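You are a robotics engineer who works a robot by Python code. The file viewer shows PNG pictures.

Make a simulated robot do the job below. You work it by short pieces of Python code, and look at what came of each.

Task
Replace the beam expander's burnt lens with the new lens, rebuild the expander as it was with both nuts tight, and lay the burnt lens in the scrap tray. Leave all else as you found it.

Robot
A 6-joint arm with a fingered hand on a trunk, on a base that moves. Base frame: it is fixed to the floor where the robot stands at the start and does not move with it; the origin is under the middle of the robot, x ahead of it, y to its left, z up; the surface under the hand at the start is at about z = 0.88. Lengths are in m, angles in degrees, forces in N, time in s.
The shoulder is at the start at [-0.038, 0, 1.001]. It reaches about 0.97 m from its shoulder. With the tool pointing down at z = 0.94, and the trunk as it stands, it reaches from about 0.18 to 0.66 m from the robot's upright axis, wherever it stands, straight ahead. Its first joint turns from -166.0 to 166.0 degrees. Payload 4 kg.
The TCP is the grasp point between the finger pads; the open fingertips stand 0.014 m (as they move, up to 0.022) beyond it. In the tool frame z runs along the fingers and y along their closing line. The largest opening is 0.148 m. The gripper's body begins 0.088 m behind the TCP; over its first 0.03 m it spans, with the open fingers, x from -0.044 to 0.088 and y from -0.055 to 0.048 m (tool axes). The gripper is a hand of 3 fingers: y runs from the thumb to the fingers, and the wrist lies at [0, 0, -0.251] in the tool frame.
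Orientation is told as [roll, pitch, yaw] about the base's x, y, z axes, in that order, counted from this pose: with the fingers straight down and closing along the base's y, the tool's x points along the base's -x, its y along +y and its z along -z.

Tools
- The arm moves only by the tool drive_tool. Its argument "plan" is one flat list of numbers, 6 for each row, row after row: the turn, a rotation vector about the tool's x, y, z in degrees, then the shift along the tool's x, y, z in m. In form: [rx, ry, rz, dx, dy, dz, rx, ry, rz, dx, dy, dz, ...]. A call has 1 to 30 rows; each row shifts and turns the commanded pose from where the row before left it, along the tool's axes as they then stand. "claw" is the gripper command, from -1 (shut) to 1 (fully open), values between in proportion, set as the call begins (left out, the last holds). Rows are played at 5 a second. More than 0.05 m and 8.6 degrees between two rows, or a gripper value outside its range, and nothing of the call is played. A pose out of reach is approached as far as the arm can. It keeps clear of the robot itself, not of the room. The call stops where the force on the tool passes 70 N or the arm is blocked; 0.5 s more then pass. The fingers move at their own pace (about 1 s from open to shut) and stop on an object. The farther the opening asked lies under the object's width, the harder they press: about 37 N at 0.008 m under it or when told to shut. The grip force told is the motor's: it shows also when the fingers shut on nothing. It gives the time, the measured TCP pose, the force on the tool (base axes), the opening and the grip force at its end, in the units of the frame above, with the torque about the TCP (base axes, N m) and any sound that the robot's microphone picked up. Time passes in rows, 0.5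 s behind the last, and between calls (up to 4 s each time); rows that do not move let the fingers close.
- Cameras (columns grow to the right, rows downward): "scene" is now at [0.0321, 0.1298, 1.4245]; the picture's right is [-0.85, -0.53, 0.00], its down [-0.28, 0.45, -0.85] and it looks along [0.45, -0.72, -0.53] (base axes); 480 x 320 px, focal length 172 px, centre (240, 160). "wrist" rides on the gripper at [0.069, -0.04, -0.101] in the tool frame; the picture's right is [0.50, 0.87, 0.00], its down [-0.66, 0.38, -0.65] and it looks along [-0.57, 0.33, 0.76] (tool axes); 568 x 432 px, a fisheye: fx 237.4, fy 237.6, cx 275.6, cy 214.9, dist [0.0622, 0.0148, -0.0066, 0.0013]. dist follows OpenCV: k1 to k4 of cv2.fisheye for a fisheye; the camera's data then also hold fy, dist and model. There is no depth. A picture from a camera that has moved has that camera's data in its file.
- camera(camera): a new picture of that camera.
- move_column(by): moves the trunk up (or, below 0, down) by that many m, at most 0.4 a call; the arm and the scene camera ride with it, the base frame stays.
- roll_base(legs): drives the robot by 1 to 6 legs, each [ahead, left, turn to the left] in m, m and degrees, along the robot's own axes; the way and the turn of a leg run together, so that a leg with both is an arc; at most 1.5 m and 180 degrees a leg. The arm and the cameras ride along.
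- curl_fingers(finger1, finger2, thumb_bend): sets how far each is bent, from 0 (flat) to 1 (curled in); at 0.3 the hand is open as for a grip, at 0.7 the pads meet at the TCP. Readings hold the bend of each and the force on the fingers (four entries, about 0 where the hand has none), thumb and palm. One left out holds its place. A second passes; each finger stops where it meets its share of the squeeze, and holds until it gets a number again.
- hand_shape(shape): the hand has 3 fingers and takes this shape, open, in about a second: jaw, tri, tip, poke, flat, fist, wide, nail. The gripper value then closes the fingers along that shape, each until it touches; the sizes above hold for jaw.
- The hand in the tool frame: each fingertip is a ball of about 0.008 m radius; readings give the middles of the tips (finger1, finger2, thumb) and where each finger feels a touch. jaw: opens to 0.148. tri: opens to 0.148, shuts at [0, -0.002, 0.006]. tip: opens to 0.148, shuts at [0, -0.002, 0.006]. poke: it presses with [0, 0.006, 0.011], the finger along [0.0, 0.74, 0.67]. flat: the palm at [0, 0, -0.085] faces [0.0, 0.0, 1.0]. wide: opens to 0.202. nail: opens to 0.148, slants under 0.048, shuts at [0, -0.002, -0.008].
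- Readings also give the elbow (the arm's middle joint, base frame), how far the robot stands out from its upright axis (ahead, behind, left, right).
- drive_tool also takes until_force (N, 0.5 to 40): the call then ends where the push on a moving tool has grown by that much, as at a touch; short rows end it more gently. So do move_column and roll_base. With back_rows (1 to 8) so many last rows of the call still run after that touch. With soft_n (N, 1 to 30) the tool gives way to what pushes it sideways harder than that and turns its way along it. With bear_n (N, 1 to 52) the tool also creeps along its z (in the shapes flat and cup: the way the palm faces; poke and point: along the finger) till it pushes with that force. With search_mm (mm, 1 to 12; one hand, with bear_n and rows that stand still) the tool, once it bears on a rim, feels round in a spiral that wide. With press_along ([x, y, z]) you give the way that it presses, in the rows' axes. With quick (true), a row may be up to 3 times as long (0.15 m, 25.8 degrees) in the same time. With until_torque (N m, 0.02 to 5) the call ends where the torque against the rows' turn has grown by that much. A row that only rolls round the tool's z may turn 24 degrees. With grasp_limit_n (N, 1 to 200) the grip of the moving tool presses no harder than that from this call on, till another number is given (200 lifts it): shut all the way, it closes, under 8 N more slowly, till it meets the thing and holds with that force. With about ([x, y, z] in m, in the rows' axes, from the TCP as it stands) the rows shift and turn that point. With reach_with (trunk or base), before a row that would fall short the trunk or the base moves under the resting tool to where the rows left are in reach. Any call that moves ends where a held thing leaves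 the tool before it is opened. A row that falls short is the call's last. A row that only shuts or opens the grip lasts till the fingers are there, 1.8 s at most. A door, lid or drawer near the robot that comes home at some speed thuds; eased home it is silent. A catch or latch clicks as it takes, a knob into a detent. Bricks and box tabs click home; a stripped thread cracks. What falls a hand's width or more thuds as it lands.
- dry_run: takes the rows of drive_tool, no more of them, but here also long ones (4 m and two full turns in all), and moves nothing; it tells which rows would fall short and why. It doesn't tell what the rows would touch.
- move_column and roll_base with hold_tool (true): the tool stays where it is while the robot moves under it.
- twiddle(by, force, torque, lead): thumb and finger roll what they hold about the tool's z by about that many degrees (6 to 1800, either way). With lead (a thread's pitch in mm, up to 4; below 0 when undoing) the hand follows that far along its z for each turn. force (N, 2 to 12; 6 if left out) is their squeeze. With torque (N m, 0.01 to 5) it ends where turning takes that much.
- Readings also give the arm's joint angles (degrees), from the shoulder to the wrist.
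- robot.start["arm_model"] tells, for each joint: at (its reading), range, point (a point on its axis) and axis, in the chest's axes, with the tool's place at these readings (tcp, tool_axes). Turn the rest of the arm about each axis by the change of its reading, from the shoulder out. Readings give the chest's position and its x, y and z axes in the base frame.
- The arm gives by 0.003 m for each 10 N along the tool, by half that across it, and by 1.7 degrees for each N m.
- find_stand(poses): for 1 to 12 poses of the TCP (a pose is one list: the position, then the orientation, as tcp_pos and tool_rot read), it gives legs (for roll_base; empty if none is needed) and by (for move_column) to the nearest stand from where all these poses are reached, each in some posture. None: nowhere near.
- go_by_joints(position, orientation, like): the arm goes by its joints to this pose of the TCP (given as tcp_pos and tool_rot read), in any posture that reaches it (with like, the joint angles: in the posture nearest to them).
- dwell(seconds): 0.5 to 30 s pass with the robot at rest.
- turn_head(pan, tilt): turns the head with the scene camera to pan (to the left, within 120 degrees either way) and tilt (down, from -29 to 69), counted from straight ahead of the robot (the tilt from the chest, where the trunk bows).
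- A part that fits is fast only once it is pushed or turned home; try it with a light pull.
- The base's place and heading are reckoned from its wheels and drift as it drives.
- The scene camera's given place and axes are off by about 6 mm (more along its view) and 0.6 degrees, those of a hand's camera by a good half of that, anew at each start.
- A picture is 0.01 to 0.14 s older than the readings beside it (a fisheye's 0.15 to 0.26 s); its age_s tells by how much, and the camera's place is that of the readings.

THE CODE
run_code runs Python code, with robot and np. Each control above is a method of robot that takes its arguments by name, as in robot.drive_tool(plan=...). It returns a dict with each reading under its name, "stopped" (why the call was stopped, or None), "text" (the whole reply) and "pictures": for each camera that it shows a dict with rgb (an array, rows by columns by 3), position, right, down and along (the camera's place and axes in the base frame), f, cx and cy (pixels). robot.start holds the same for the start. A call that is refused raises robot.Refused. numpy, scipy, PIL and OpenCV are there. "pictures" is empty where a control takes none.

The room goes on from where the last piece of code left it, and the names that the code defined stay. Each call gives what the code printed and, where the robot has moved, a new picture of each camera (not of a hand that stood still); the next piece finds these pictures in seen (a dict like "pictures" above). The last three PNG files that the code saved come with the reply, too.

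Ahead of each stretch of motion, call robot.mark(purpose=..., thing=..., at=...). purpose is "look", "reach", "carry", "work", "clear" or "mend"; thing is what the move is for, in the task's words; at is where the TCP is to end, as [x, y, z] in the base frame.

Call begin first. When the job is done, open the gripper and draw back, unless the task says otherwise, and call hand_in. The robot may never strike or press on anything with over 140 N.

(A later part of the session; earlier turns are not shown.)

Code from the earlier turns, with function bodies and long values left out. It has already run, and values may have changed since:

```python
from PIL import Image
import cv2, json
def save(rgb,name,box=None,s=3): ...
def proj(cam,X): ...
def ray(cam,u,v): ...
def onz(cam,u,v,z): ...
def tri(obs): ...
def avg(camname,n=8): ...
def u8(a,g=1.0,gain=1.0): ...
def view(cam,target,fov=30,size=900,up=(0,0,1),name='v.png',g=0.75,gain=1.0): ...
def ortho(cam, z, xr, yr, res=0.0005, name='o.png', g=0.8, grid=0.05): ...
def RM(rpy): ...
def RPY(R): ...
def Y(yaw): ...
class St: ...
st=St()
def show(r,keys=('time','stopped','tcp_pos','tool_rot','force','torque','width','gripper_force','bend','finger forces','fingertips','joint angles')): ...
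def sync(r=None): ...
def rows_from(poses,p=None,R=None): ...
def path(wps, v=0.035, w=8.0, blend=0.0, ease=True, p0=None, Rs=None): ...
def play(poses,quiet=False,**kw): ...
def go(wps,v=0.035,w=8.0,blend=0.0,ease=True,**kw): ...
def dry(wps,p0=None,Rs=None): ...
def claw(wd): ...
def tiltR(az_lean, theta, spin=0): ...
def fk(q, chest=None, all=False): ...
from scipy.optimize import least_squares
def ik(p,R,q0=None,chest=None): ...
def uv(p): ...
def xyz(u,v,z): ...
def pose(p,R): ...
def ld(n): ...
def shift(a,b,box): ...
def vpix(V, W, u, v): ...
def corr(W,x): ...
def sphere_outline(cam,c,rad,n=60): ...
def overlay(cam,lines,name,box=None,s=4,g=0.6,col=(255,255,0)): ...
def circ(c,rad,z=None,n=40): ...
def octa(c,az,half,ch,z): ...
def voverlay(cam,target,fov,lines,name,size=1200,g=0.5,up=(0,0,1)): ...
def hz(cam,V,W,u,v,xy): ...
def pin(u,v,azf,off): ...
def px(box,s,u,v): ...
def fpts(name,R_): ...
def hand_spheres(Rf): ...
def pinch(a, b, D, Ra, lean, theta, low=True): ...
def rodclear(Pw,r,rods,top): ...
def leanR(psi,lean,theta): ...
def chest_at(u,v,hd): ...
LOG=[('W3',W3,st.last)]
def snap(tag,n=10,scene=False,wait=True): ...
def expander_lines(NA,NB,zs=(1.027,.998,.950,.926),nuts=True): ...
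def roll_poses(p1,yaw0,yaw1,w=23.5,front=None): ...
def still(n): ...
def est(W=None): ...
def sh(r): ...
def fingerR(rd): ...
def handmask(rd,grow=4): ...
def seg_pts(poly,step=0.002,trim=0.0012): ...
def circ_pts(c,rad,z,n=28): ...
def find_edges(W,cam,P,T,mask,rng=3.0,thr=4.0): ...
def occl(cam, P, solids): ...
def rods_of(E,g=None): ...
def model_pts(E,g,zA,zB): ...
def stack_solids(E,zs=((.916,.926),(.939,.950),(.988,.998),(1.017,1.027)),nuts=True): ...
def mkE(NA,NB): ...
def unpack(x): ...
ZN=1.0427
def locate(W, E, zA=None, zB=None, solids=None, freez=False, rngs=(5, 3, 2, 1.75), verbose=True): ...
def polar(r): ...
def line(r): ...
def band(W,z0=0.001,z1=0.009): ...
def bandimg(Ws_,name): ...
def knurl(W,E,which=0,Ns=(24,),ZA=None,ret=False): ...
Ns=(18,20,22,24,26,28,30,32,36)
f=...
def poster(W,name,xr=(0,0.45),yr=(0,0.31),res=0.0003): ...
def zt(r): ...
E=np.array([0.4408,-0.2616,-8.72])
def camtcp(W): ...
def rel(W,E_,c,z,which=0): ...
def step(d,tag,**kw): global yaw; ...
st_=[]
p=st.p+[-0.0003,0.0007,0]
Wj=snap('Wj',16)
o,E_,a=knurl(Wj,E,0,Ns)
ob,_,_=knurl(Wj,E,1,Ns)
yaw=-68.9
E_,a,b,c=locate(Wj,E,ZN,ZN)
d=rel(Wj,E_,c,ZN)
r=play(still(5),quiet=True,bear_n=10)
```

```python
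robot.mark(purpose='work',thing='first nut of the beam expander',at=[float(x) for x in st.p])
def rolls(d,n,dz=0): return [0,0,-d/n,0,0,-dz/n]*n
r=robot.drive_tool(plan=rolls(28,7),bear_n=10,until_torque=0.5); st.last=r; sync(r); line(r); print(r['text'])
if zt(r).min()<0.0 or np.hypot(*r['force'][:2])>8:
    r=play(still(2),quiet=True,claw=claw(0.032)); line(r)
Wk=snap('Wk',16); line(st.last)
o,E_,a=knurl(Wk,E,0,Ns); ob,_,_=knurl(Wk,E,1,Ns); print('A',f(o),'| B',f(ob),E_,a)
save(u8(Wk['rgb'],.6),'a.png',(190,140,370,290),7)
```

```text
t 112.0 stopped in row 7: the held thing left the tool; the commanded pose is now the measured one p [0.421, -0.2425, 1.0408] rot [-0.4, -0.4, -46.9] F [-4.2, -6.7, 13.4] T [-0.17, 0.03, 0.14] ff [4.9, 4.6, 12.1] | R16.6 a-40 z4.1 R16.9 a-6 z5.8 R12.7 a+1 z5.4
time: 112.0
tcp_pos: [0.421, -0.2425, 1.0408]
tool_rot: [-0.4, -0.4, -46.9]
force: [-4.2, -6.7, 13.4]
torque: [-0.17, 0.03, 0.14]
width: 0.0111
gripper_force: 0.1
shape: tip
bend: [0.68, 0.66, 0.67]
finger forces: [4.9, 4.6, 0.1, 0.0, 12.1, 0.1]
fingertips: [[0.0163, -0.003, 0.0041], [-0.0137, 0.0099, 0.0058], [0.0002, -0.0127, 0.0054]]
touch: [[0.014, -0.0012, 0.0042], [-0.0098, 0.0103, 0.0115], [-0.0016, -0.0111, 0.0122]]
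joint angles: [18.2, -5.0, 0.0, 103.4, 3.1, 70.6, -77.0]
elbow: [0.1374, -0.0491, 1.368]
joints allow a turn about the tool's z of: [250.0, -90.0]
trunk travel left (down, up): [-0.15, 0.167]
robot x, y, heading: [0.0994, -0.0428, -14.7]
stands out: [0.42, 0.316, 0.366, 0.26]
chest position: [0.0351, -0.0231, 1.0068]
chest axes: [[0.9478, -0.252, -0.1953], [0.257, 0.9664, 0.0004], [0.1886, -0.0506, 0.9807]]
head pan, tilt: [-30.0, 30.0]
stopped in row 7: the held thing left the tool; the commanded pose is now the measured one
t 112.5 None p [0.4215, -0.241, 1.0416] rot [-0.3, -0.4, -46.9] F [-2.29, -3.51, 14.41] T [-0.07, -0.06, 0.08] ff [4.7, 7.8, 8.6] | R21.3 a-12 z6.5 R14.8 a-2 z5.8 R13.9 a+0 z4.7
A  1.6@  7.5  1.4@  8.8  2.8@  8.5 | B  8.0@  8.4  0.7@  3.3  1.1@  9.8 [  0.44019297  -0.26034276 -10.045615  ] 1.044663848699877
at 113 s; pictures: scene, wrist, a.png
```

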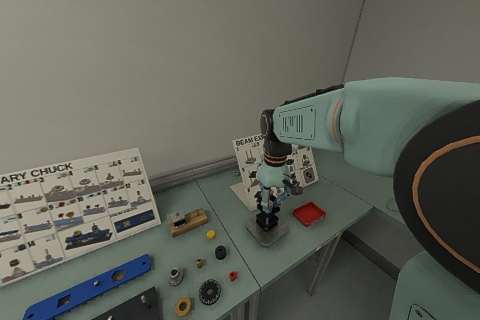

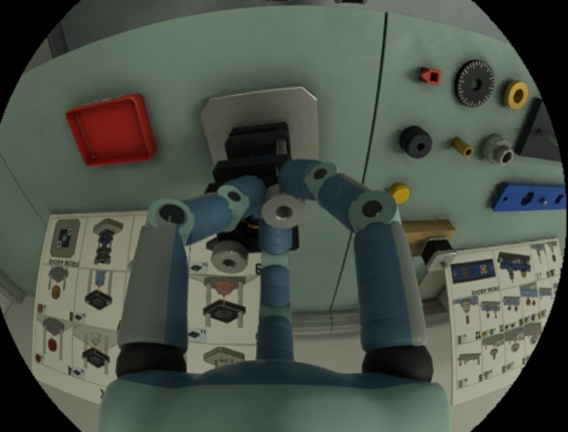

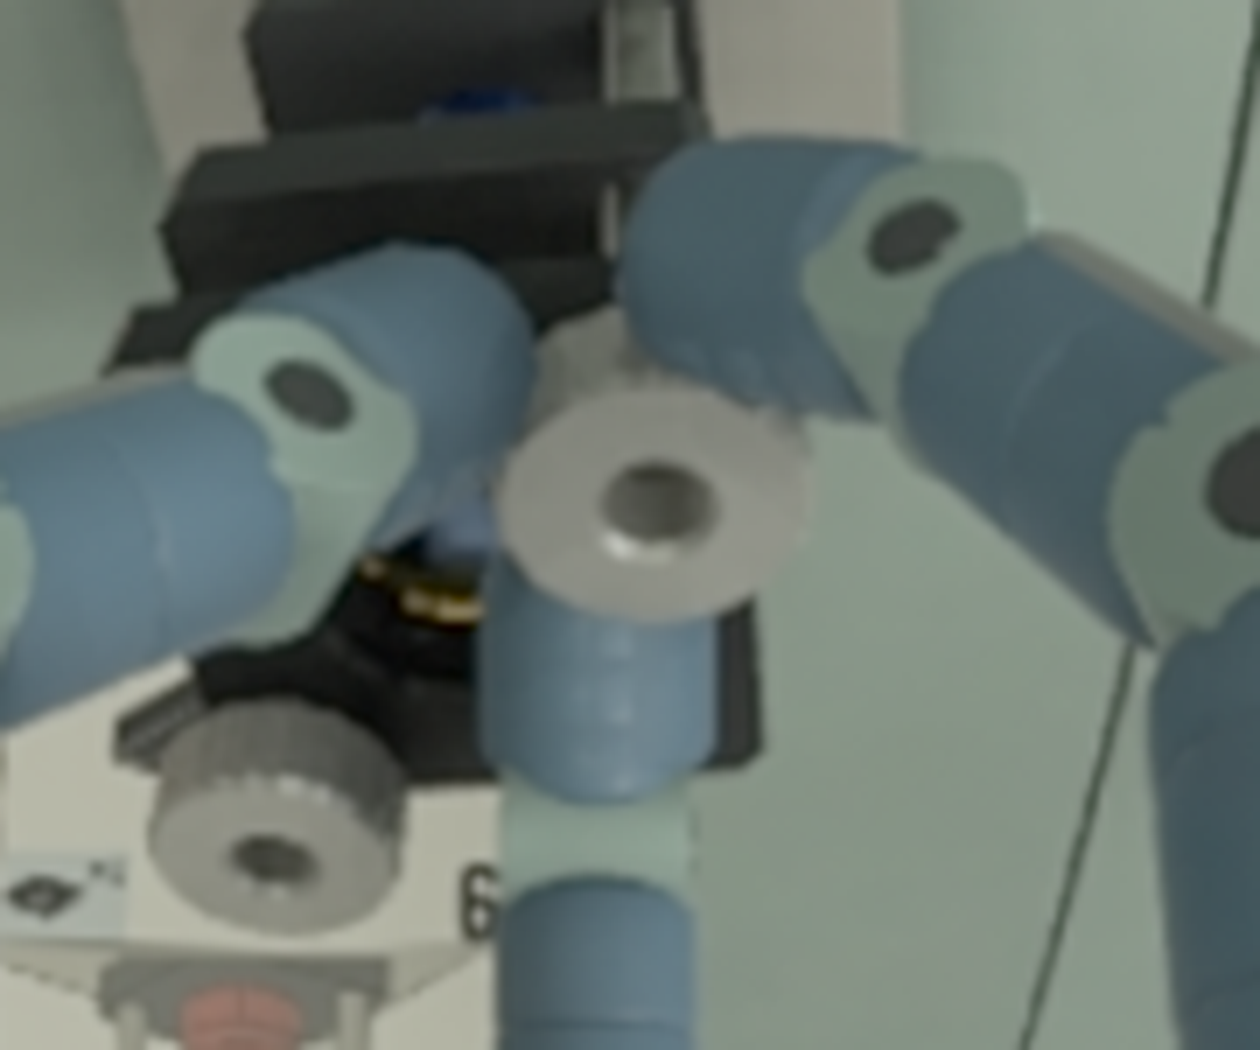

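```python
robot.mark(purpose='mend',thing='first nut of the beam expander',at=[0.4236,-0.2378,1.047])
r=play([(st.p+[0,0,0.003],st.R),(st.p+[0,0,0.006],st.R)],quiet=True,claw=claw(0.034)); 
Wl=snap('Wl',16); line(st.last)
o,E_,a=knurl(Wl,E,0,Ns); ob,_,_=knurl(Wl,E,1,Ns); print('A',f(o),'| B',f(ob),E_,a)
def solve(rd):
    t=rd.get('touch')
    if not t or any(x is None for x in t): return
    t=np.array(t); Rt=RM(rd['tool_rot']); F=Rt.T@np.array(rd.get('mean force',rd['force'])); T=(Rt.T@np.array(rd['torque']))[2]
    m=np.array([rd['finger forces'][i] for i in(0,1,4)]); tips=np.array(rd['fingertips'])
    s0=least_squares(lambda c:np.hypot(*((t+tips)[:,:2]/2-c[:2]).T)-c[2],[0,0,.015]); c=s0.x[:2]
    an=np.arctan2(*((t+tips)[:,:2]/2-c).T[::-1])
    def res(ph):
        fv=m[:,None]*np.c_[np.cos(an+ph),np.sin(an+ph)]
        return np.r_[fv.sum(0)-F[:2],((t[:,0]*fv[:,1]-t[:,1]*fv[:,0]).sum()-T)*40,ph*.3]
    s=least_squares(res,np.zeros(3)); n=tips-t
    print('t',rd['time'],'yaw',rd['tool_rot'][2],'T',rd['torque'][2],'N',m,'c',np.round(c*1e3,1),'ang',np.round(np.degrees(an)),'fric ang',np.round(np.degrees(s.x)),'res',np.round(np.abs(s.fun[:3]).max(),1),'touch r',np.round(np.hypot(*(t[:,:2]-c).T)*1e3,1),'tip-touch',np.round(np.linalg.norm(n,axis=1)*1e3,1),'dz',np.round(n[:,2]*1e3,1))
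for tag,W,rd in LOG: solve(rd)
```

```text
t 113.9 None p [0.4221, -0.2402, 1.0418] rot [-0.3, -0.1, -47.0] F [-0.73, 0.21, 2.11] T [0.02, -0.04, 0.02] ff [0.0, 2.2, 0.0] | R25.3 a+1 z6.2 R27.3 a-1 z4.4 R25.7 a+1 z6.0
A  3.6@  9.5  2.0@  7.6  3.3@  9.5 | B  8.1@  8.7  1.1@  6.1  1.3@  9.5 [  0.44042245  -0.26102427 -10.06725202] 1.0431038934135368
t 41.9 yaw 78.4 T -0.02 N [6.9 5.1 4.7] c [ 1.1 -0.5] ang [ 32. 148. -94.] fric ang [ 2.  9. -2.] res 0.0 touch r [12.5 13.  12.3] tip-touch [6.8 5.6 7. ] dz [0.3 0.5 0.7]
t 47.2 yaw 38.4 T -0.12 N [ 6.5 12.9  7.9] c [-4.9 -3.9] ang [  72. -148.  -55.] fric ang [78. 38. 42.] res 0.1 touch r [4.3 4.1 3.8] tip-touch [10.3  7.7  5.7] dz [-9.4 -6.  -2.5]
t 55.3 yaw 78.1 T -0.03 N [15.4 16.1 18.1] c [-0.3  0.3] ang [ 29. 152. -92.] fric ang [ 5. -5.  6.] res 0.0 touch r [12.7 12.5 12.7] tip-touch [5.4 5.7 5.5] dz [ 1.1  0.1 -1.2]
t 63.9 yaw 140.8 T -0.16 N [6.4 7.3 7.7] c [-0.8 -0.8] ang [ 38. 151. -86.] fric ang [37. 36. 38.] res 0.0 touch r [11.9 13.1 12.6] tip-touch [6.9 4.5 5.8] dz [ 0.  -0.1  0.9]
t 65.0 yaw 145.7 T -0.17 N [6.1 7.5 7. ] c [-1.   0.4] ang [ 25. 159. -87.] fric ang [42. 35. 42.] res 0.0 touch r [13.1 12.1 13. ] tip-touch [5.  6.9 5. ] dz [ 0.2 -0.1  0.7]
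t 78.4 yaw -140.1 T -0.1 N [5.8 4.1 5.2] c [-0.2  0. ] ang [ 31. 147. -89.] fric ang [44. 30. 20.] res 0.0 touch r [13.2 12.6 12.5] tip-touch [5.1 6.5 6.7] dz [ 0.7 -1.2 -0.7]
t 81.2 yaw -139.9 T 0.03 N [32.7 32.2 34.6] c [0.3 0.2] ang [ 33. 150. -91.] fric ang [ 0. -1. -1.] res 0.0 touch r [13.2 12.7 13.7] tip-touch [4.4 5.1 3.3] dz [-1.   0.1 -0.3]
t 86.1 yaw -120.5 T -0.36 N [38.6 32.8 30.6] c [0.8 0.8] ang [ 38. 161. -90.] fric ang [15. 22. 15.] res 0.0 touch r [13.2 13.  13.7] tip-touch [4.5 4.5 3.2] dz [ 0.3 -0.9  0.4]
t 98.1 yaw -126.8 T 0.24 N [32.4 35.9 33.2] c [0.5 1.6] ang [ 18. 150. -93.] fric ang [ -7. -11.  -9.] res 0.0 touch r [13.4 13.  12.7] tip-touch [3.8 4.4 5. ] dz [-0.5 -0.5 -0.7]
t 99.4 yaw -114.7 T 0.26 N [30.  37.3 37.1] c [-0.4  1. ] ang [ 43. 156. -88.] fric ang [-19. -13.   1.] res 0.0 touch r [13.3 13.  13.6] tip-touch [4.2 5.  3.5] dz [ 1.2 -2.  -0.9]
t 100.5 yaw -109.9 T 0.1 N [30.  36.6 39. ] c [-0.9  0.5] ang [ 42. 160. -86.] fric ang [-10. -12.   8.] res 0.0 touch r [12.6 12.2 13.2] tip-touch [4.5 5.1 3.5] dz [-0.6 -0.2 -1. ]
t 101.5 yaw -105.4 T -0.22 N [31.2 37.  40.7] c [-1.4  0.4] ang [ 42. 165. -86.] fric ang [ 8. -2. 19.] res 0.0 touch r [13.4 13.1 12.7] tip-touch [3.6 4.3 5.1] dz [ 0.5 -1.2  0.7]
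t 102.6 yaw -101.0 T -0.4 N [32.3 40.  39.6] c [-1.4  1.1] ang [ 22. 167. -87.] fric ang [20. -1. 27.] res 0.0 touch r [12.2 12.6 12.6] tip-touch [5.2 4.5 4.8] dz [ 0.1 -0.3  0.1]
t 112.5 yaw -46.9 T 0.08 N [4.7 7.8 8.6] c [2.5 1.7] ang [  17.  153. -102.] fric ang [-43. -30.   6.] res 0.0 touch r [12.6 14.9 15.3] tip-touch [6.  6.5 7.2] dz [-0.8 -5.8 -6.9]
at 114 s; pictures: scene, wrist
```

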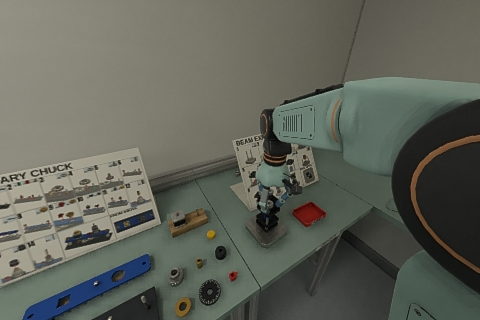

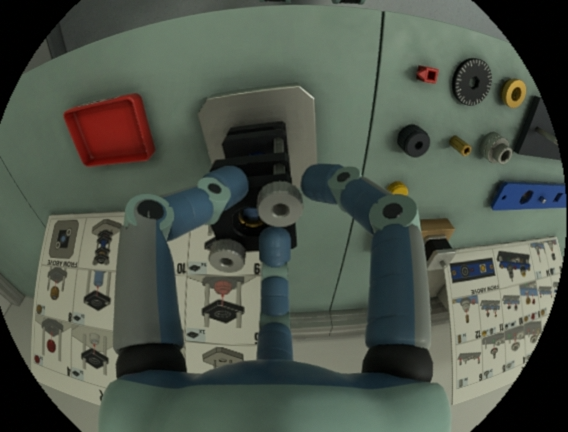

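```python
E_,a,b,c=locate(Wl,E,ZN,ZN); E=np.array([0.4403,-0.2607,-10.0]); A,B=rods_of(E); print(A,B)
robot.mark(purpose='reach',thing='second nut of the beam expander',at=[float(B[0]),float(B[1]),1.045])
sync(); st.p=st.p+[0,0,-0.001]
r=go([([A[0],A[1],1.066],Y(-55)),([B[0],B[1],1.068],Y(-110)),([B[0],B[1],1.058],Y(-125))],v=0.015,w=8,blend=0.6,quiet=True); yaw=-125
Wm=snap('Wm',12); line(st.last); print(est(Wm),st.p)
E_,a,b,c=locate(Wm,E,ZN,ZN); d=rel(Wm,E_,c,ZN,1); print(np.round(d*1e3,1))
```

```text
E [  0.4406  -0.2611 -10.1663] dz,tilt [ 0.   -0.01 -0.01] zA,zB 1.0427 1.0427 n 136
[ 0.42339842 -0.23656204] [ 0.45720158 -0.28483796]
t 117.2 None p [0.4593, -0.2847, 1.0593] rot [-0.5, 0.0, -125.0] F [-0.33, 0.42, -0.06] T [0.0, -0.02, 0.0] ff [0.0, 0.0, 0.0] | R25.3 a+1 z6.2 R25.7 a-0 z6.0 R25.7 a+1 z6.0
[ 0.45946847 -0.28419501  1.05917603] [ 0.45720158 -0.28483796  1.058     ]
E [ 0.4402 -0.2606 -9.831 ] dz,tilt [ 0.09 -0.06  0.02] zA,zB 1.0427 1.0427 n 138
[ -2.5  -1.  -16.4]
at 117 s; pictures: scene, wrist
```

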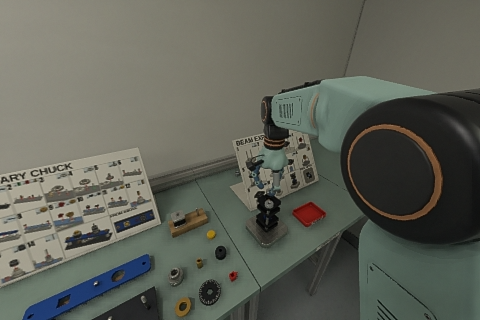

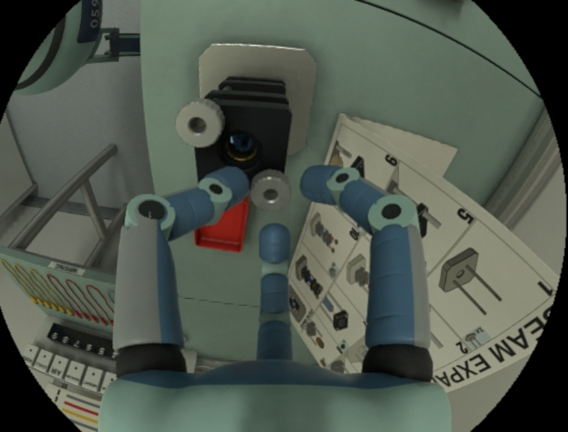

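```python
st.p=est(Wm); st.R=RM([-0.35,0,-125])
r=go([(st.p+[d[0],d[1],0]+[0,0,1.0448-st.p[2]],Y(yaw))],v=0.005,quiet=True); line(r)
r=play(still(3),quiet=True,claw=claw(0.014),grasp_limit_n=12); line(r)
robot.mark(purpose='work',thing='second nut of the beam expander',at=[float(x) for x in st.p])
def step(d,tag,which=1,**kw):
    global yaw
    n=max(1,int(np.ceil(abs(d)/4))); r=play([(st.p,Y(yaw+d*k/n)) for k in range(1,n+1)]+[(st.p,Y(yaw+d))],quiet=True,**kw); yaw+=d; line(r)
    W=snap(tag,12,wait=False); o,E_,a=knurl(W,E,which,Ns); print('    yaw',yaw,'phase',f(o),np.round(E_,4)); solve(r); return r,W
W=snap('B0',12); line(st.last); o,E_,a=knurl(W,E,1,Ns); print('phase',f(o)); solve(st.last)
for d_ in (8,8,6):
    r,W=step(d_,'sB')
    if r['stopped'] or np.hypot(*r['force'][:2])>6 or zt(r).min()<0.003: break
```

```text
t 118.3 None p [0.4538, -0.2864, 1.0434] rot [0.3, 0.1, -125.0] F [0.2, -0.1, 0.2] T [-0.03, 0.01, -0.02] ff [0.0, 0.1, 0.0] | R25.3 a+1 z6.2 R25.7 a-0 z6.0 R25.7 a+1 z6.0
t 119.4 None p [0.454, -0.2862, 1.043] rot [0.3, 0.1, -125.0] F [0.15, 0.25, 0.11] T [0.02, -0.01, 0.0] ff [8.3, 6.0, 6.9] | R20.6 a+0 z6.1 R19.0 a+1 z5.3 R17.9 a+0 z6.4
t 119.9 None p [0.454, -0.2862, 1.043] rot [0.3, 0.1, -125.0] F [0.69, 0.11, -0.6] T [-0.02, -0.02, 0.01] ff [8.4, 6.0, 6.9] | R20.6 a+0 z6.1 R19.0 a+1 z5.3 R17.9 a+0 z6.4
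phase 12.6@  9.2  0.4@ 13.9  2.6@  9.4
t 119.9 yaw -125.0 T 0.01 N [8.4 6.  6.9] c [1.5 1.4] ang [ 30. 157. -94.] fric ang [ 3. -3. -6.] res 0.0 touch r [13.7 12.6 12.9] tip-touch [5.  7.2 6.5] dz [ 0.4  0.5 -0.2]
t 121.0 None p [0.4569, -0.2859, 1.0434] rot [0.2, 0.1, -117.3] F [-0.7, 0.5, -0.3] T [0.01, -0.02, -0.09] ff [10.6, 8.8, 10.0] | R19.8 a+5 z6.0 R18.4 a+2 z5.3 R17.9 a+0 z6.4
    yaw -117 phase 12.4@  8.7  0.4@ 13.2  2.1@  8.4 [  0.4406  -0.2608 -10.0306]
t 121.0 yaw -117.3 T -0.09 N [10.6  8.8 10. ] c [1.1 0.9] ang [ 32. 158. -92.] fric ang [16. 14. 12.] res 0.0 touch r [13.2 12.5 12.6] tip-touch [5.4 6.6 6.3] dz [0.1 0.6 0.4]
t 121.9 None p [0.4569, -0.2855, 1.0435] rot [0.2, -0.1, -109.4] F [-0.6, 1.0, 0.7] T [0.03, 0.0, -0.18] ff [9.5, 11.1, 10.0] | R19.8 a+5 z6.0 R18.7 a+5 z5.0 R17.9 a+0 z6.4
    yaw -109 phase  8.3@ 10.0  0.3@ 14.9  2.2@  8.3 [ 0.4398 -0.2604 -9.7995]
t 121.9 yaw -109.4 T -0.18 N [ 9.5 11.1 10. ] c [0.4 1.5] ang [ 33. 162. -92.] fric ang [23. 24. 42.] res 0.0 touch r [13.  13.1 12.2] tip-touch [5.6 5.7 7.2] dz [ 0.4 -0.2 -0.2]
t 122.8 None p [0.4567, -0.2861, 1.0436] rot [0.2, 0.0, -103.5] F [-3.2, 1.9, 0.1] T [0.02, 0.01, -0.27] ff [11.8, 11.2, 10.9] | R19.8 a+5 z6.0 R16.9 a+4 z4.8 R17.9 a+0 z6.4
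    yaw -103 phase  8.6@  9.8  0.5@  3.7  2.6@  9.7 [  0.4398  -0.2611 -10.0597]
t 122.8 yaw -103.5 T -0.27 N [11.8 11.2 10.9] c [1.4 1. ] ang [ 35. 161. -96.] fric ang [32. 48. 40.] res 0.0 touch r [13.  13.2 12. ] tip-touch [5.1 4.7 7. ] dz [0.7 0.3 0.2]
at 123 s; pictures: scene, wrist
```

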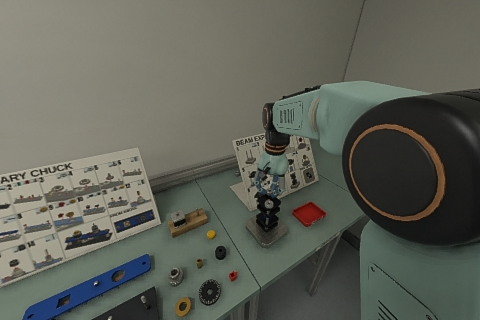

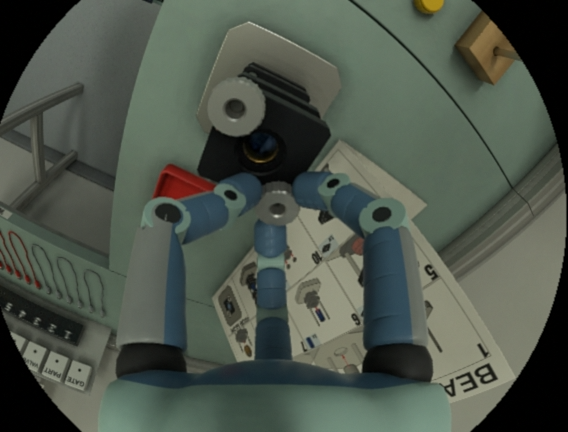

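```python
def ok(r): return not(r['stopped'] or np.hypot(*r['force'][:2])>7 or zt(r).min()<0.0025)
r=play([(st.p+[-0.0005,0.0003,0],st.R)]*2,quiet=True,grasp_limit_n=20); line(r); solve(r)
if ok(r): r,W=step(4,'sB')
if ok(r) and abs(r['torque'][2])>0.2: r=play(still(2),quiet=True,grasp_limit_n=28); line(r); solve(r)
if ok(r) and abs(r['torque'][2])>0.2: r,W=step(3,'sB')
if not ok(r):
    r=play(still(2),quiet=True,claw=claw(0.034)); line(r)
```

```text
t 123.4 None p [0.4564, -0.2864, 1.0434] rot [0.2, 0.0, -103.5] F [-2.3, 0.2, 0.4] T [0.02, 0.0, -0.25] ff [18.6, 16.9, 16.0] | R19.6 a+1 z5.0 R16.9 a+4 z4.8 R15.4 a+1 z3.8
t 123.4 yaw -103.5 T -0.25 N [18.6 16.9 16. ] c [1.2 2.4] ang [ 28. 165. -93.] fric ang [27. 23. 23.] res 0.0 touch r [12.7 13.  12.3] tip-touch [4.9 4.4 5.7] dz [ 0.9 -0.3 -1.6]
t 123.9 None p [0.4544, -0.2872, 1.0428] rot [0.2, 0.1, -99.8] F [-3.1, -1.8, -1.0] T [0.01, 0.04, -0.3] ff [20.5, 17.8, 15.7] | R20.5 a+1 z5.8 R17.2 a+10 z5.2 R15.4 a+1 z3.8
    yaw -99 phase 11.0@  9.0  0.5@  2.9  1.8@  8.9 [ 0.4388 -0.2619 -7.1086]
t 123.9 yaw -99.8 T -0.3 N [20.5 17.8 15.7] c [1.8 2.2] ang [ 27. 170. -95.] fric ang [31. 26. 18.] res 0.0 touch r [13.1 12.6 13.3] tip-touch [5.1 5.8 4.5] dz [ 1.2  0.5 -1.3]
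t 124.6 None p [0.454, -0.2873, 1.0426] rot [0.1, 0.0, -99.7] F [-2.64, -2.2, -1.65] T [0.01, -0.04, -0.32] ff [28.4, 24.0, 24.0] | R19.4 a+3 z5.4 R16.4 a+8 z5.0 R14.8 a-2 z5.0
t 124.6 yaw -99.7 T -0.32 N [28.4 24.  24. ] c [1.5 2. ] ang [ 29. 166. -94.] fric ang [24. 17. 14.] res 0.0 touch r [13.1 12.9 13.4] tip-touch [4.1 4.3 3.8] dz [ 0.   0.2 -0.3]
t 125.3 None p [0.4541, -0.2876, 1.0427] rot [0.2, 0.0, -96.8] F [-1.5, -2.4, -2.2] T [0.0, 0.01, -0.42] ff [30.2, 25.0, 23.2] | R19.8 a+4 z5.0 R16.4 a+8 z5.0 R14.8 a-2 z5.0
    yaw -96 phase  8.4@  9.6  1.2@  5.7  1.3@  9.5 [  0.4395  -0.2607 -10.1044]
t 125.3 yaw -96.8 T -0.42 N [30.2 25.  23.2] c [1.7 1.9] ang [ 31. 165. -95.] fric ang [28. 26. 21.] res 0.0 touch r [12.5 12.4 13. ] tip-touch [4.8 5.1 4.2] dz [ 0.  -0.1 -0.6]
at 125 s; pictures: scene, wrist
```

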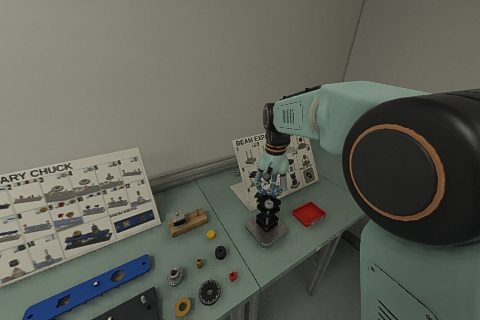

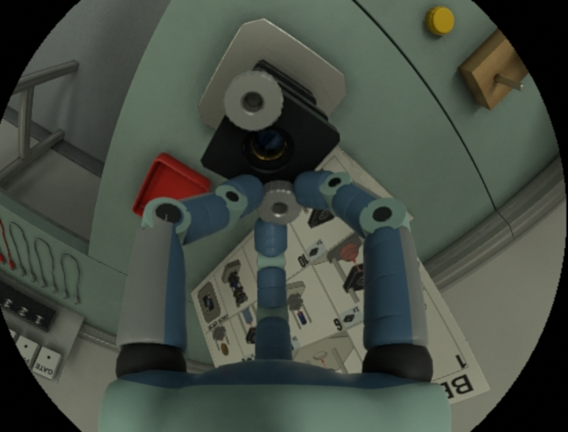

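```python
for i in range(6):
    r,W=step(2,'sB')
    if not ok(r) or abs(r['torque'][2])<0.3 or abs(r['torque'][2])>0.7: break
    if i==1: r=play(still(2),quiet=True,grasp_limit_n=36); line(r); solve(r)
    if not ok(r): break
if not ok(r) or abs(r['torque'][2])<0.3:
    r=play(still(2),quiet=True,claw=claw(0.034)); line(r)
    W=snap('B1',12); line(st.last); o,E_,a=knurl(W,E,1,Ns); print('phase',f(o),E_)
```

```text
t 125.8 None p [0.4539, -0.2877, 1.0427] rot [0.2, 0.1, -95.1] F [-0.9, -3.3, -1.9] T [0.01, -0.03, -0.45] ff [31.5, 26.4, 22.4] | R19.8 a+4 z5.0 R16.4 a+8 z5.0 R14.8 a-2 z5.0
    yaw -94 phase  8.4@ 10.0  1.4@  5.4  1.8@ 10.2 [ 0.4393 -0.2603 -8.7541]
t 125.8 yaw -95.1 T -0.45 N [31.5 26.4 22.4] c [1.6 2.5] ang [ 31. 167. -96.] fric ang [28. 26. 21.] res 0.0 touch r [13.1 12.9 12.8] tip-touch [4.1 4.4 4.7] dz [-0.5  0.9 -0.5]
t 126.3 None p [0.4539, -0.2875, 1.043] rot [0.2, 0.1, -92.8] F [-0.9, -2.7, 0.8] T [0.01, -0.01, -0.49] ff [33.1, 27.4, 22.5] | R19.4 a+5 z5.6 R16.4 a+8 z5.0 R14.8 a-2 z5.0
    yaw -92 phase  9.0@ 10.1  1.6@  6.1  2.9@ 10.3 [ 0.4391 -0.2603 -8.4489]
t 126.3 yaw -92.8 T -0.49 N [33.1 27.4 22.5] c [1.5 2.6] ang [ 30. 166. -97.] fric ang [26. 28. 21.] res 0.0 touch r [13.3 12.9 12.5] tip-touch [3.5 4.3 5.1] dz [ 0.7  0.2 -0.5]
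t 127.2 None p [0.4538, -0.2876, 1.0428] rot [0.2, 0.1, -92.9] F [-0.89, -3.35, -0.24] T [0.01, -0.04, -0.54] ff [37.9, 30.2, 27.0] | R19.4 a+5 z5.6 R16.4 a+8 z5.0 R15.6 a-0 z5.1
t 127.2 yaw -92.9 T -0.54 N [37.9 30.2 27. ] c [1.6 2.3] ang [ 33. 166. -97.] fric ang [26. 27. 21.] res 0.0 touch r [13.6 13.1 12.4] tip-touch [3.3 4.2 5.7] dz [ 0.7 -0.1  1.1]
t 128.0 None p [0.454, -0.2879, 1.043] rot [0.2, 0.3, -90.8] F [-1.3, -3.7, -1.1] T [0.01, -0.03, -0.43] ff [39.3, 29.4, 28.2] | R20.5 a+3 z4.5 R16.2 a+9 z5.1 R15.6 a-0 z5.1
    yaw -90 phase  9.3@ 13.8  2.4@ 11.2  3.1@ 13.5 [ 0.4406 -0.2605 -9.9545]
t 128.0 yaw -90.8 T -0.43 N [39.3 29.4 28.2] c [2.2 2.3] ang [ 29. 166. -95.] fric ang [24. 23.  8.] res 0.0 touch r [13.  12.7 12.3] tip-touch [4.7 5.2 6.1] dz [-0.8  0.2  0.8]
t 129.2 stopped in row 2: the held thing left the tool; the commanded pose is now the measured one p [0.4556, -0.2854, 1.0511] rot [0.6, -0.1, -87.9] F [2.3, 3.7, 14.5] T [0.07, -0.03, 0.02] ff [1.4, 5.7, 9.1] | R16.9 a-24 z5.9 R10.0 a-58 z0.7 R5.7 a+4 z1.4
    yaw -88 phase  0.2@  5.9  0.2@  8.7  0.1@ 13.4 [ 0.4411 -0.2588 -7.564 ]
t 129.2 yaw -87.9 T 0.02 N [1.4 5.7 9.1] c [5.7 2.5] ang [  -3.  126. -128.] fric ang [220.  -1. 118.] res 2.7 touch r [5.4 6.9 6.8] tip-touch [7.4 8.8 8.4] dz [-4.7 -8.3 -7.7]
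t 131.1 None p [0.4572, -0.2839, 1.0518] rot [0.6, -0.1, -87.9] F [0.73, 2.61, 2.53] T [-0.03, 0.02, 0.01] ff [0.0, 0.0, 0.0] | R25.0 a+1 z5.5 R25.8 a-0 z5.9 R25.2 a+0 z6.5
t 131.6 None p [0.4572, -0.2839, 1.0518] rot [0.6, -0.1, -87.9] F [0.0, 0.0, -0.32] T [0.0, -0.02, 0.0] ff [0.0, 0.0, 0.0] | R25.0 a+1 z5.5 R25.6 a+1 z6.5 R25.2 a+0 z6.5
phase  9.0@ 10.3  1.6@  7.8  3.2@ 11.0 [ 0.44152689 -0.26099031 -7.83152776]
at 132 s; pictures: scene, wrist
```

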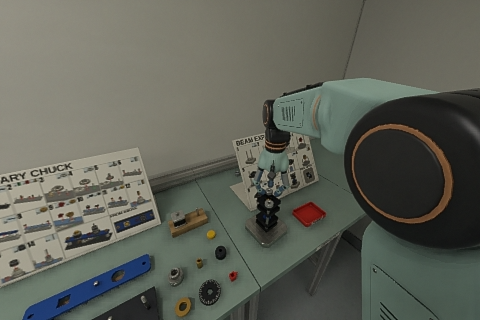

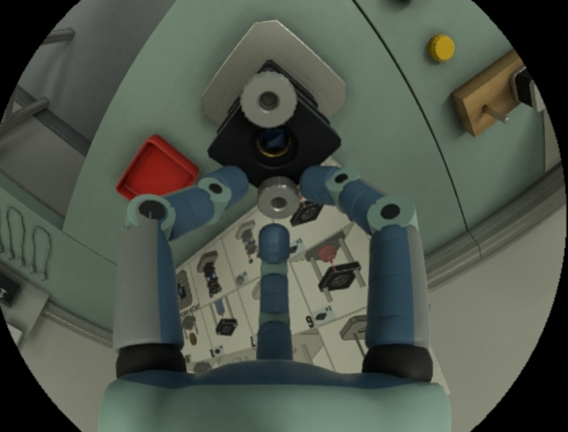

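```python
sync(); yaw=-87.9
E=np.array([0.4415,-0.2610,-7.85]); E_,a,b,c=locate(W,E,ZN,ZN,freez=(False,True)); E_,a,b,c=locate(W,E,ZN,ZN); d=rel(W,E_,c,ZN,1); print(np.round(d*1e3,1))
r=go([(st.p+d+[0,0,0.0045],Y(yaw))],v=0.003,quiet=True); line(r)
r=play(still(3),quiet=True,claw=claw(0.016),grasp_limit_n=6); line(r)
W=snap('B2',12); line(st.last); o,E_,a=knurl(W,E,1,Ns); print('phase',f(o)); solve(st.last)
for d_ in (7,7):
    r,W=step(d_,'sB')
    if not ok(r): break
```

```text
E [ 0.4417 -0.2614 -7.764 ] dz,tilt [-0.26 -0.02 -0.01] zA,zB 1.0427 1.0417 n 137
E [ 0.4417 -0.2613 -7.8163] dz,tilt [ 0.41 -0.02 -0.01] zA,zB 1.0427 1.0427 n 138
[ 2.6  0.3 -7.9]
t 132.8 None p [0.4588, -0.2864, 1.0428] rot [-0.1, 0.0, -88.3] F [0.5, -1.5, 1.5] T [0.0, 0.03, -0.03] ff [0.9, 0.0, 1.2] | R24.4 a+3 z5.9 R25.6 a+1 z6.5 R25.2 a+0 z6.5
t 133.9 None p [0.4591, -0.2861, 1.0423] rot [0.0, 0.1, -88.3] F [0.87, -0.04, 2.46] T [0.03, -0.03, 0.02] ff [6.7, 5.4, 3.4] | R19.8 a+0 z4.2 R19.2 a+2 z6.8 R17.4 a-1 z4.2
t 134.4 None p [0.4592, -0.2862, 1.0423] rot [0.0, 0.1, -88.3] F [1.36, 0.15, 1.14] T [0.05, -0.03, 0.0] ff [6.8, 5.4, 3.4] | R19.8 a+0 z4.2 R19.2 a+2 z6.8 R17.4 a-1 z4.2
phase  8.4@ 10.7  1.7@  9.0  1.8@ 10.2
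t 134.4 yaw -88.3 T 0.0 N [6.8 5.4 3.4] c [0.6 1.7] ang [ 26. 158. -91.] fric ang [  2.   6. -11.] res 0.0 touch r [13.5 12.9 12.7] tip-touch [6.7 6.2 6.6] dz [-4.5  0.9 -0.9]
t 135.1 None p [0.458, -0.2847, 1.0421] rot [0.1, 0.1, -81.4] F [2.6, -0.9, 0.9] T [0.0, -0.02, -0.09] ff [5.3, 6.3, 3.3] | R19.2 a+4 z5.5 R19.5 a+4 z6.3 R17.4 a-1 z4.2
    yaw -80.9 phase 10.8@ 11.1  2.7@  8.1  2.3@ 10.6 [ 0.4397 -0.2611 -5.1993]
t 135.1 yaw -81.4 T -0.09 N [5.3 6.3 3.3] c [-0.4  2.2] ang [ 25. 159. -91.] fric ang [30. 14. 37.] res 0.0 touch r [13.5 13.6 12.3] tip-touch [5.6 4.8 7.4] dz [-1.9  0.8 -0.9]
t 135.9 None p [0.4576, -0.286, 1.0405] rot [-0.4, 0.5, -74.4] F [1.5, -0.4, 0.4] T [-0.01, -0.01, -0.08] ff [5.6, 5.2, 3.8] | R19.2 a+4 z5.5 R19.8 a+4 z6.3 R18.0 a-2 z4.2
    yaw -73.9 phase  9.0@ 10.5  2.7@  8.2  2.2@ 10.8 [ 0.4403 -0.2624 -5.4947]
t 135.9 yaw -74.4 T -0.08 N [5.6 5.2 3.8] c [-0.3  1. ] ang [ 31. 157. -88.] fric ang [30. 24. 24.] res 0.0 touch r [13.2 13.  13.3] tip-touch [5.7 6.2 6.2] dz [ 0.7  0.6 -0.5]
at 136 s; pictures: scene, wrist
```

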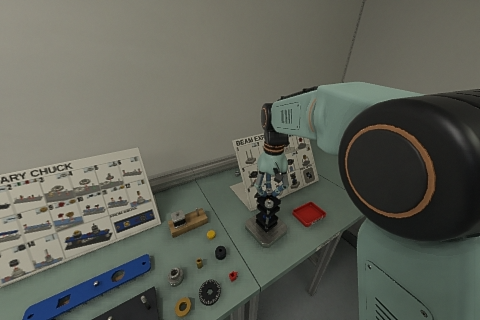

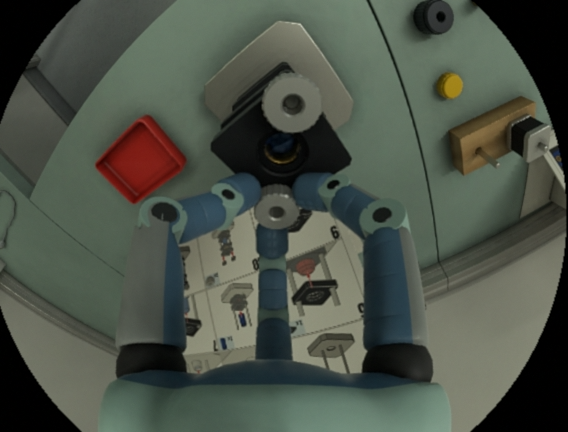

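```python
def step(d,tag,which=1,dp=(0,0,0),**kw):
    global yaw
    n=max(1,int(np.ceil(abs(d)/4))); p=st.p+np.array(dp); r=play([(p,Y(yaw+d*k/n)) for k in range(1,n+1)],quiet=True,**kw); yaw+=d
    if r['stopped']: line(r); return r,None
    W=snap(tag,12); r=st.last; line(r); o,E_,a=knurl(W,E,which,Ns); print('    yaw %.0f'%yaw,'phase',f(o),np.round(E_,4)); return r,W
r=play([(st.p+[0,0,0.001],st.R)]*2,quiet=True,grasp_limit_n=11); line(r)
for d_ in (6,6,5):
    r,W=step(d_,'sB')
    if not ok(r): break
```

```text
t 136.6 None p [0.4575, -0.2863, 1.0406] rot [-0.3, 0.3, -74.4] F [1.0, -2.2, -1.7] T [-0.02, -0.02, -0.14] ff [9.4, 9.7, 7.8] | R19.2 a+4 z5.5 R19.7 a-0 z5.6 R18.0 a-2 z5.2
t 137.9 None p [0.4581, -0.2855, 1.0416] rot [-0.5, 0.4, -68.4] F [1.44, -2.18, 0.19] T [0.0, -0.02, -0.16] ff [8.0, 11.1, 7.0] | R17.8 a-3 z4.9 R20.0 a+6 z6.4 R16.2 a-1 z5.0
    yaw -68 phase  6.2@ 11.9  1.9@  9.8  1.9@ 12.1 [ 0.4415 -0.2622 -7.517 ]
t 139.2 None p [0.4584, -0.2852, 1.0418] rot [0.1, 0.0, -62.6] F [-0.66, -3.27, 0.2] T [0.0, -0.01, -0.25] ff [8.4, 11.6, 7.9] | R17.8 a-3 z4.9 R20.0 a+6 z6.4 R16.7 a+0 z4.6
    yaw -62 phase  7.6@ 10.8  2.2@  8.8  2.6@ 12.0 [ 0.4415 -0.2615 -7.8372]
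t 140.4 None p [0.4585, -0.2869, 1.042] rot [0.1, 0.4, -57.7] F [0.26, -1.72, -1.75] T [-0.03, -0.05, -0.29] ff [10.2, 11.6, 7.7] | R18.5 a+1 z4.4 R20.0 a+6 z6.4 R15.6 a+2 z5.4
    yaw -57 phase  7.2@ 10.9  2.5@  8.5  2.5@ 10.8 [ 0.4423 -0.262  -7.8204]
at 140 s; pictures: scene, wrist
```

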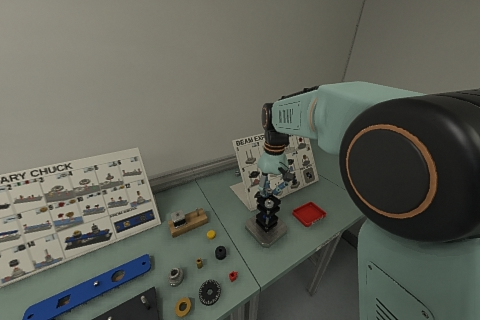

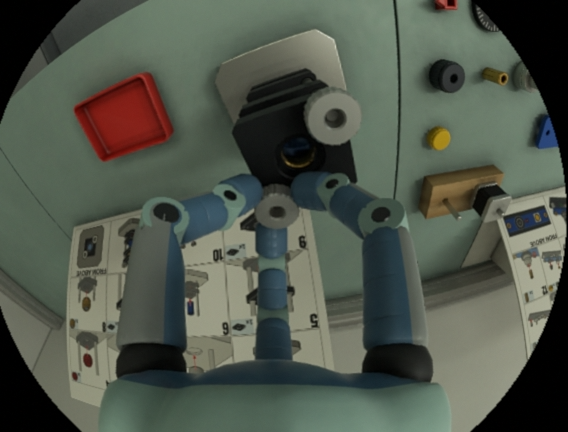

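```python
r=play(still(2),quiet=True,grasp_limit_n=17); line(r)
for d_ in (4,4,3):
    r,W=step(d_,'sB')
    if not ok(r) or abs(r['torque'][2])>0.5: break
if not ok(r):
    r=play(still(2),quiet=True,claw=claw(0.034)); line(r)
else: print(r['touch'],r['fingertips']); save(u8(W['rgb'],.6),'a.png',(190,140,370,290),7)
```

```text
t 141.2 None p [0.4585, -0.287, 1.0417] rot [0.1, 0.3, -57.7] F [-0.05, -1.59, -1.75] T [-0.02, -0.02, -0.32] ff [14.7, 17.6, 13.2] | R18.2 a+3 z4.3 R18.8 a+3 z6.5 R16.1 a+1 z4.0
t 142.4 None p [0.4571, -0.2875, 1.0426] rot [0.1, 0.0, -53.4] F [3.01, -7.24, -1.7] T [-0.05, -0.04, -0.1] ff [15.6, 15.1, 12.4] | R19.8 a-8 z4.9 R18.7 a-7 z5.2 R15.9 a-1 z5.7
    yaw -53 phase  3.8@  1.4  1.5@ 12.0  1.7@  1.7 [ 0.4429 -0.2613 -7.932 ]
t 144.4 None p [0.4571, -0.2879, 1.0423] rot [0.1, 0.0, -53.4] F [0.1, -0.17, 0.27] T [0.01, -0.02, -0.02] ff [0.9, 0.1, 0.0] | R23.4 a-2 z4.6 R24.2 a-0 z6.2 R23.9 a+1 z4.9
at 144 s; pictures: scene, wrist
```

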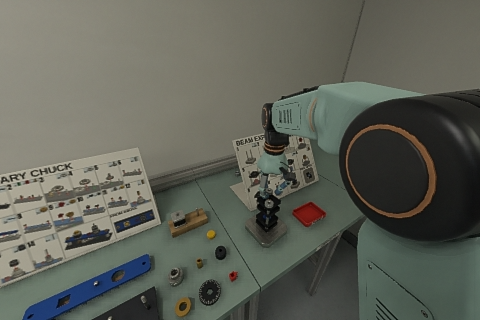

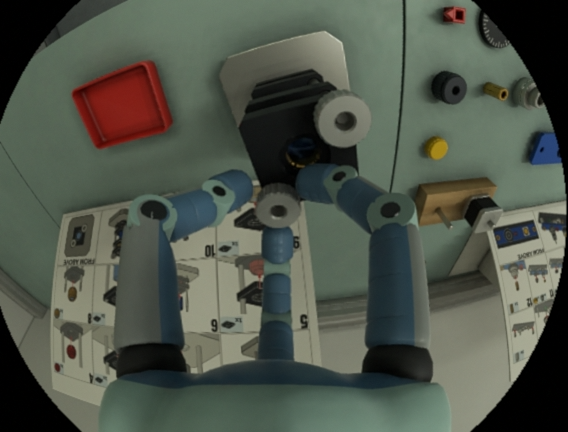

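```python
E=np.array([0.4422,-0.2618,-7.85])
W=snap('B3',10); E_,a,b,c=locate(W,E,ZN,ZN); d=rel(W,E_,c,ZN,1); print(np.round(d*1e3,1))
r=play([(st.p+[d[0]*.8,d[1]*.8,0.0012],st.R)]*2,quiet=True,claw=claw(0.016),grasp_limit_n=7); line(r)
r=play(still(1),quiet=True); line(r)
for d_ in (20,20):
    r,W=step(d_,'sB')
    if not ok(r): break
```

```text
E [ 0.4409 -0.2632 -8.0029] dz,tilt [-0.12 -0.1  -0.02] zA,zB 1.0427 1.0427 n 105
[0.9 1.9 0.3]
t 145.8 None p [0.4582, -0.2833, 1.0454] rot [0.1, 0.0, -53.4] F [0.4, -0.9, -0.2] T [0.01, 0.01, 0.03] ff [1.1, 2.8, 1.6] | R18.7 a+2 z6.0 R20.5 a+1 z5.3 R20.0 a-1 z5.2
t 146.5 None p [0.4582, -0.2831, 1.045] rot [0.2, 0.0, -53.4] F [1.24, -1.68, 0.24] T [0.01, -0.01, 0.0] ff [3.2, 6.2, 4.6] | R17.0 a+1 z4.4 R19.5 a-2 z6.0 R18.9 a-2 z5.6
t 148.5 None p [0.4584, -0.2841, 1.044] rot [0.0, 0.4, -33.3] F [1.19, -2.4, 0.11] T [-0.04, -0.02, -0.15] ff [2.5, 7.7, 5.3] | R16.1 a-6 z5.1 R20.6 a+7 z5.4 R18.9 a-2 z5.6
    yaw -33 phase  7.0@  2.3  1.1@ 12.0  1.1@  2.6 [ 0.4427 -0.2613 -7.9305]
t 150.4 None p [0.4584, -0.285, 1.0445] rot [0.0, 0.2, -13.3] F [1.94, -5.38, 2.12] T [-0.05, -0.02, -0.18] ff [4.7, 9.1, 6.2] | R17.3 a-1 z4.6 R19.5 a+10 z6.5 R17.8 a+1 z4.2
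    yaw -13 phase  7.3@  4.3  0.9@  9.0  2.3@  4.4 [ 0.4421 -0.2609 -8.0456]
at 150 s; pictures: scene, wrist
```

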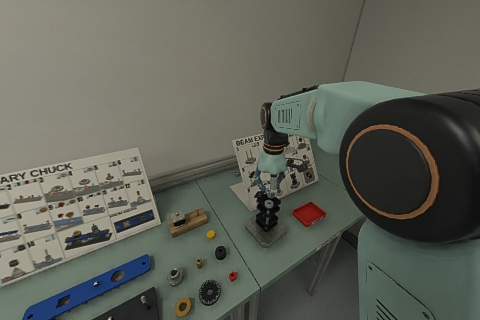

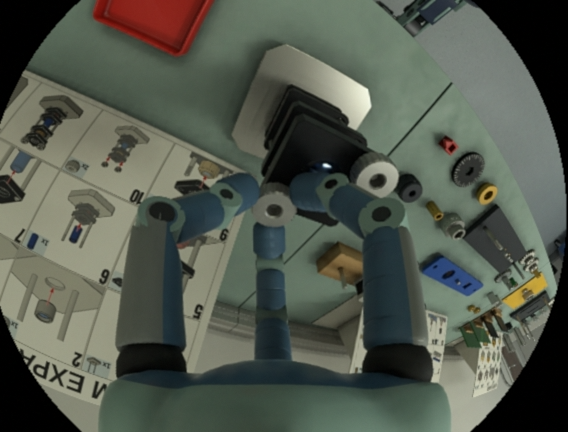

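```python
r=play([(st.p+[0.0004,-0.0012,0],st.R)]*2,quiet=True,grasp_limit_n=12); line(r)
for d_ in (7,7,7,7):
    Fm=np.array(st.last.get('mean force',st.last['force'])); dp=np.r_[np.clip(Fm[:2]*0.00015,-.001,.001),0]
    r,W=step(d_,'sB',dp=dp)
    if not ok(r) or abs(r['torque'][2])<0.07: break
if not ok(r):
    r=play(still(2),quiet=True,claw=claw(0.034)); line(r)
```

```text
t 151.1 None p [0.4588, -0.2856, 1.0446] rot [-0.1, 0.4, -13.1] F [3.2, -4.1, 0.3] T [0.0, -0.02, -0.18] ff [9.4, 11.9, 8.7] | R18.7 a-0 z5.1 R19.3 a+4 z5.5 R17.0 a+1 z4.6
t 152.3 None p [0.4589, -0.2854, 1.0447] rot [-0.1, 0.4, -6.7] F [-0.14, -0.7, 0.06] T [0.0, -0.01, -0.18] ff [9.7, 11.1, 9.7] | R18.0 a+2 z5.2 R19.1 a-0 z5.0 R18.5 a-1 z4.0
    yaw -6 phase  5.7@  9.0  0.9@ 12.5  3.2@  9.6 [ 0.4414 -0.262  -8.1326]
t 153.6 None p [0.4588, -0.2853, 1.0447] rot [0.2, 0.1, 0.8] F [1.89, -1.6, 0.08] T [0.01, 0.02, -0.07] ff [8.8, 10.3, 10.3] | R16.7 a-3 z5.0 R18.5 a-4 z4.8 R18.5 a-1 z4.0
    yaw 1 phase  5.1@  4.8  0.7@ 10.1  2.5@  6.3 [ 0.4422 -0.2613 -8.0848]
t 154.7 None p [0.4588, -0.2855, 1.0447] rot [0.2, 0.3, 7.4] F [0.08, -0.44, -0.01] T [-0.01, 0.0, -0.16] ff [9.3, 12.3, 10.5] | R18.2 a+2 z5.1 R18.4 a+1 z4.8 R17.8 a-2 z4.5
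    yaw 8 phase  4.8@  5.6  1.5@ 10.5  3.5@  7.4 [ 0.4417 -0.2608 -8.1412]
t 156.0 None p [0.4599, -0.2865, 1.0439] rot [0.3, 0.3, 14.5] F [-0.83, 1.52, 0.09] T [0.04, -0.01, -0.12] ff [11.6, 10.5, 9.3] | R18.1 a-0 z5.4 R18.0 a+3 z6.0 R18.3 a+1 z4.5
    yaw 15 phase  5.0@  7.3  1.3@ 12.1  2.6@  8.5 [ 0.442  -0.2614 -8.189 ]
at 156 s; pictures: scene, wrist
```

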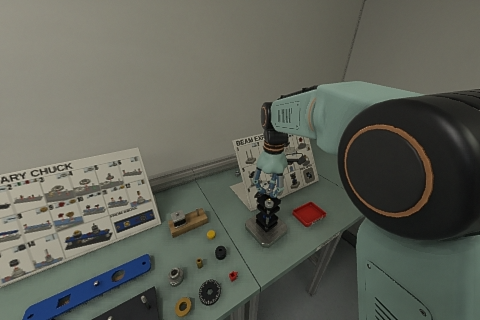

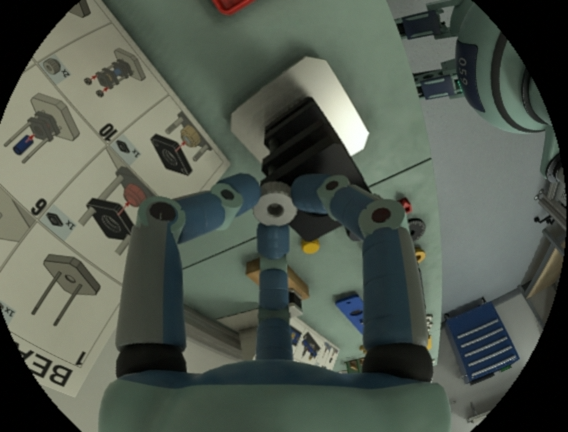

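```python
r,W=step(22,'sB')
r=play(still(2),quiet=True,claw=claw(0.034)); line(r)
r=play(roll_poses(st.p,yaw,-283),quiet=True); yaw=-283
W=snap('B4',10); line(st.last)
E_,a,b,c=locate(W,E,ZN,ZN,freez=(False,True)); E_,a,b,c=locate(W,E,ZN,ZN); d=rel(W,E_,c,ZN,1); print(np.round(d*1e3,1))
```

```text
t 158.1 None p [0.4603, -0.2856, 1.0443] rot [0.4, 0.4, 36.7] F [0.55, 3.39, 2.73] T [0.06, -0.01, -0.11] ff [11.0, 11.8, 9.2] | R18.3 a-0 z4.3 R18.4 a-1 z6.8 R18.2 a+3 z4.5
    yaw 37 phase  1.6@  4.5  0.2@  9.6  3.0@  4.8 [ 0.4427 -0.26   -7.8345]
t 159.9 None p [0.4602, -0.2856, 1.0443] rot [0.4, 0.4, 36.8] F [0.25, 0.32, 0.13] T [0.01, -0.01, 0.01] ff [0.0, 0.0, 0.0] | R24.1 a-2 z5.5 R23.9 a-1 z5.9 R24.8 a-1 z6.7
t 163.9 None p [0.4604, -0.2848, 1.043] rot [0.2, -0.2, 76.5] F [0.11, -0.15, 0.15] T [0.04, -0.02, 0.02] ff [0.0, 0.1, 0.0] | R24.1 a-2 z5.5 R23.9 a-1 z5.9 R24.8 a-1 z6.7
E [ 0.443  -0.2604 -7.5068] dz,tilt [-0.18  0.07 -0.03] zA,zB 1.0427 1.0433 n 130
E [ 0.4429 -0.2603 -7.484 ] dz,tilt [-0.28  0.08 -0.01] zA,zB 1.0427 1.0427 n 128
[ 0.6  1.  -0.8]
at 164 s; pictures: scene, wrist
```

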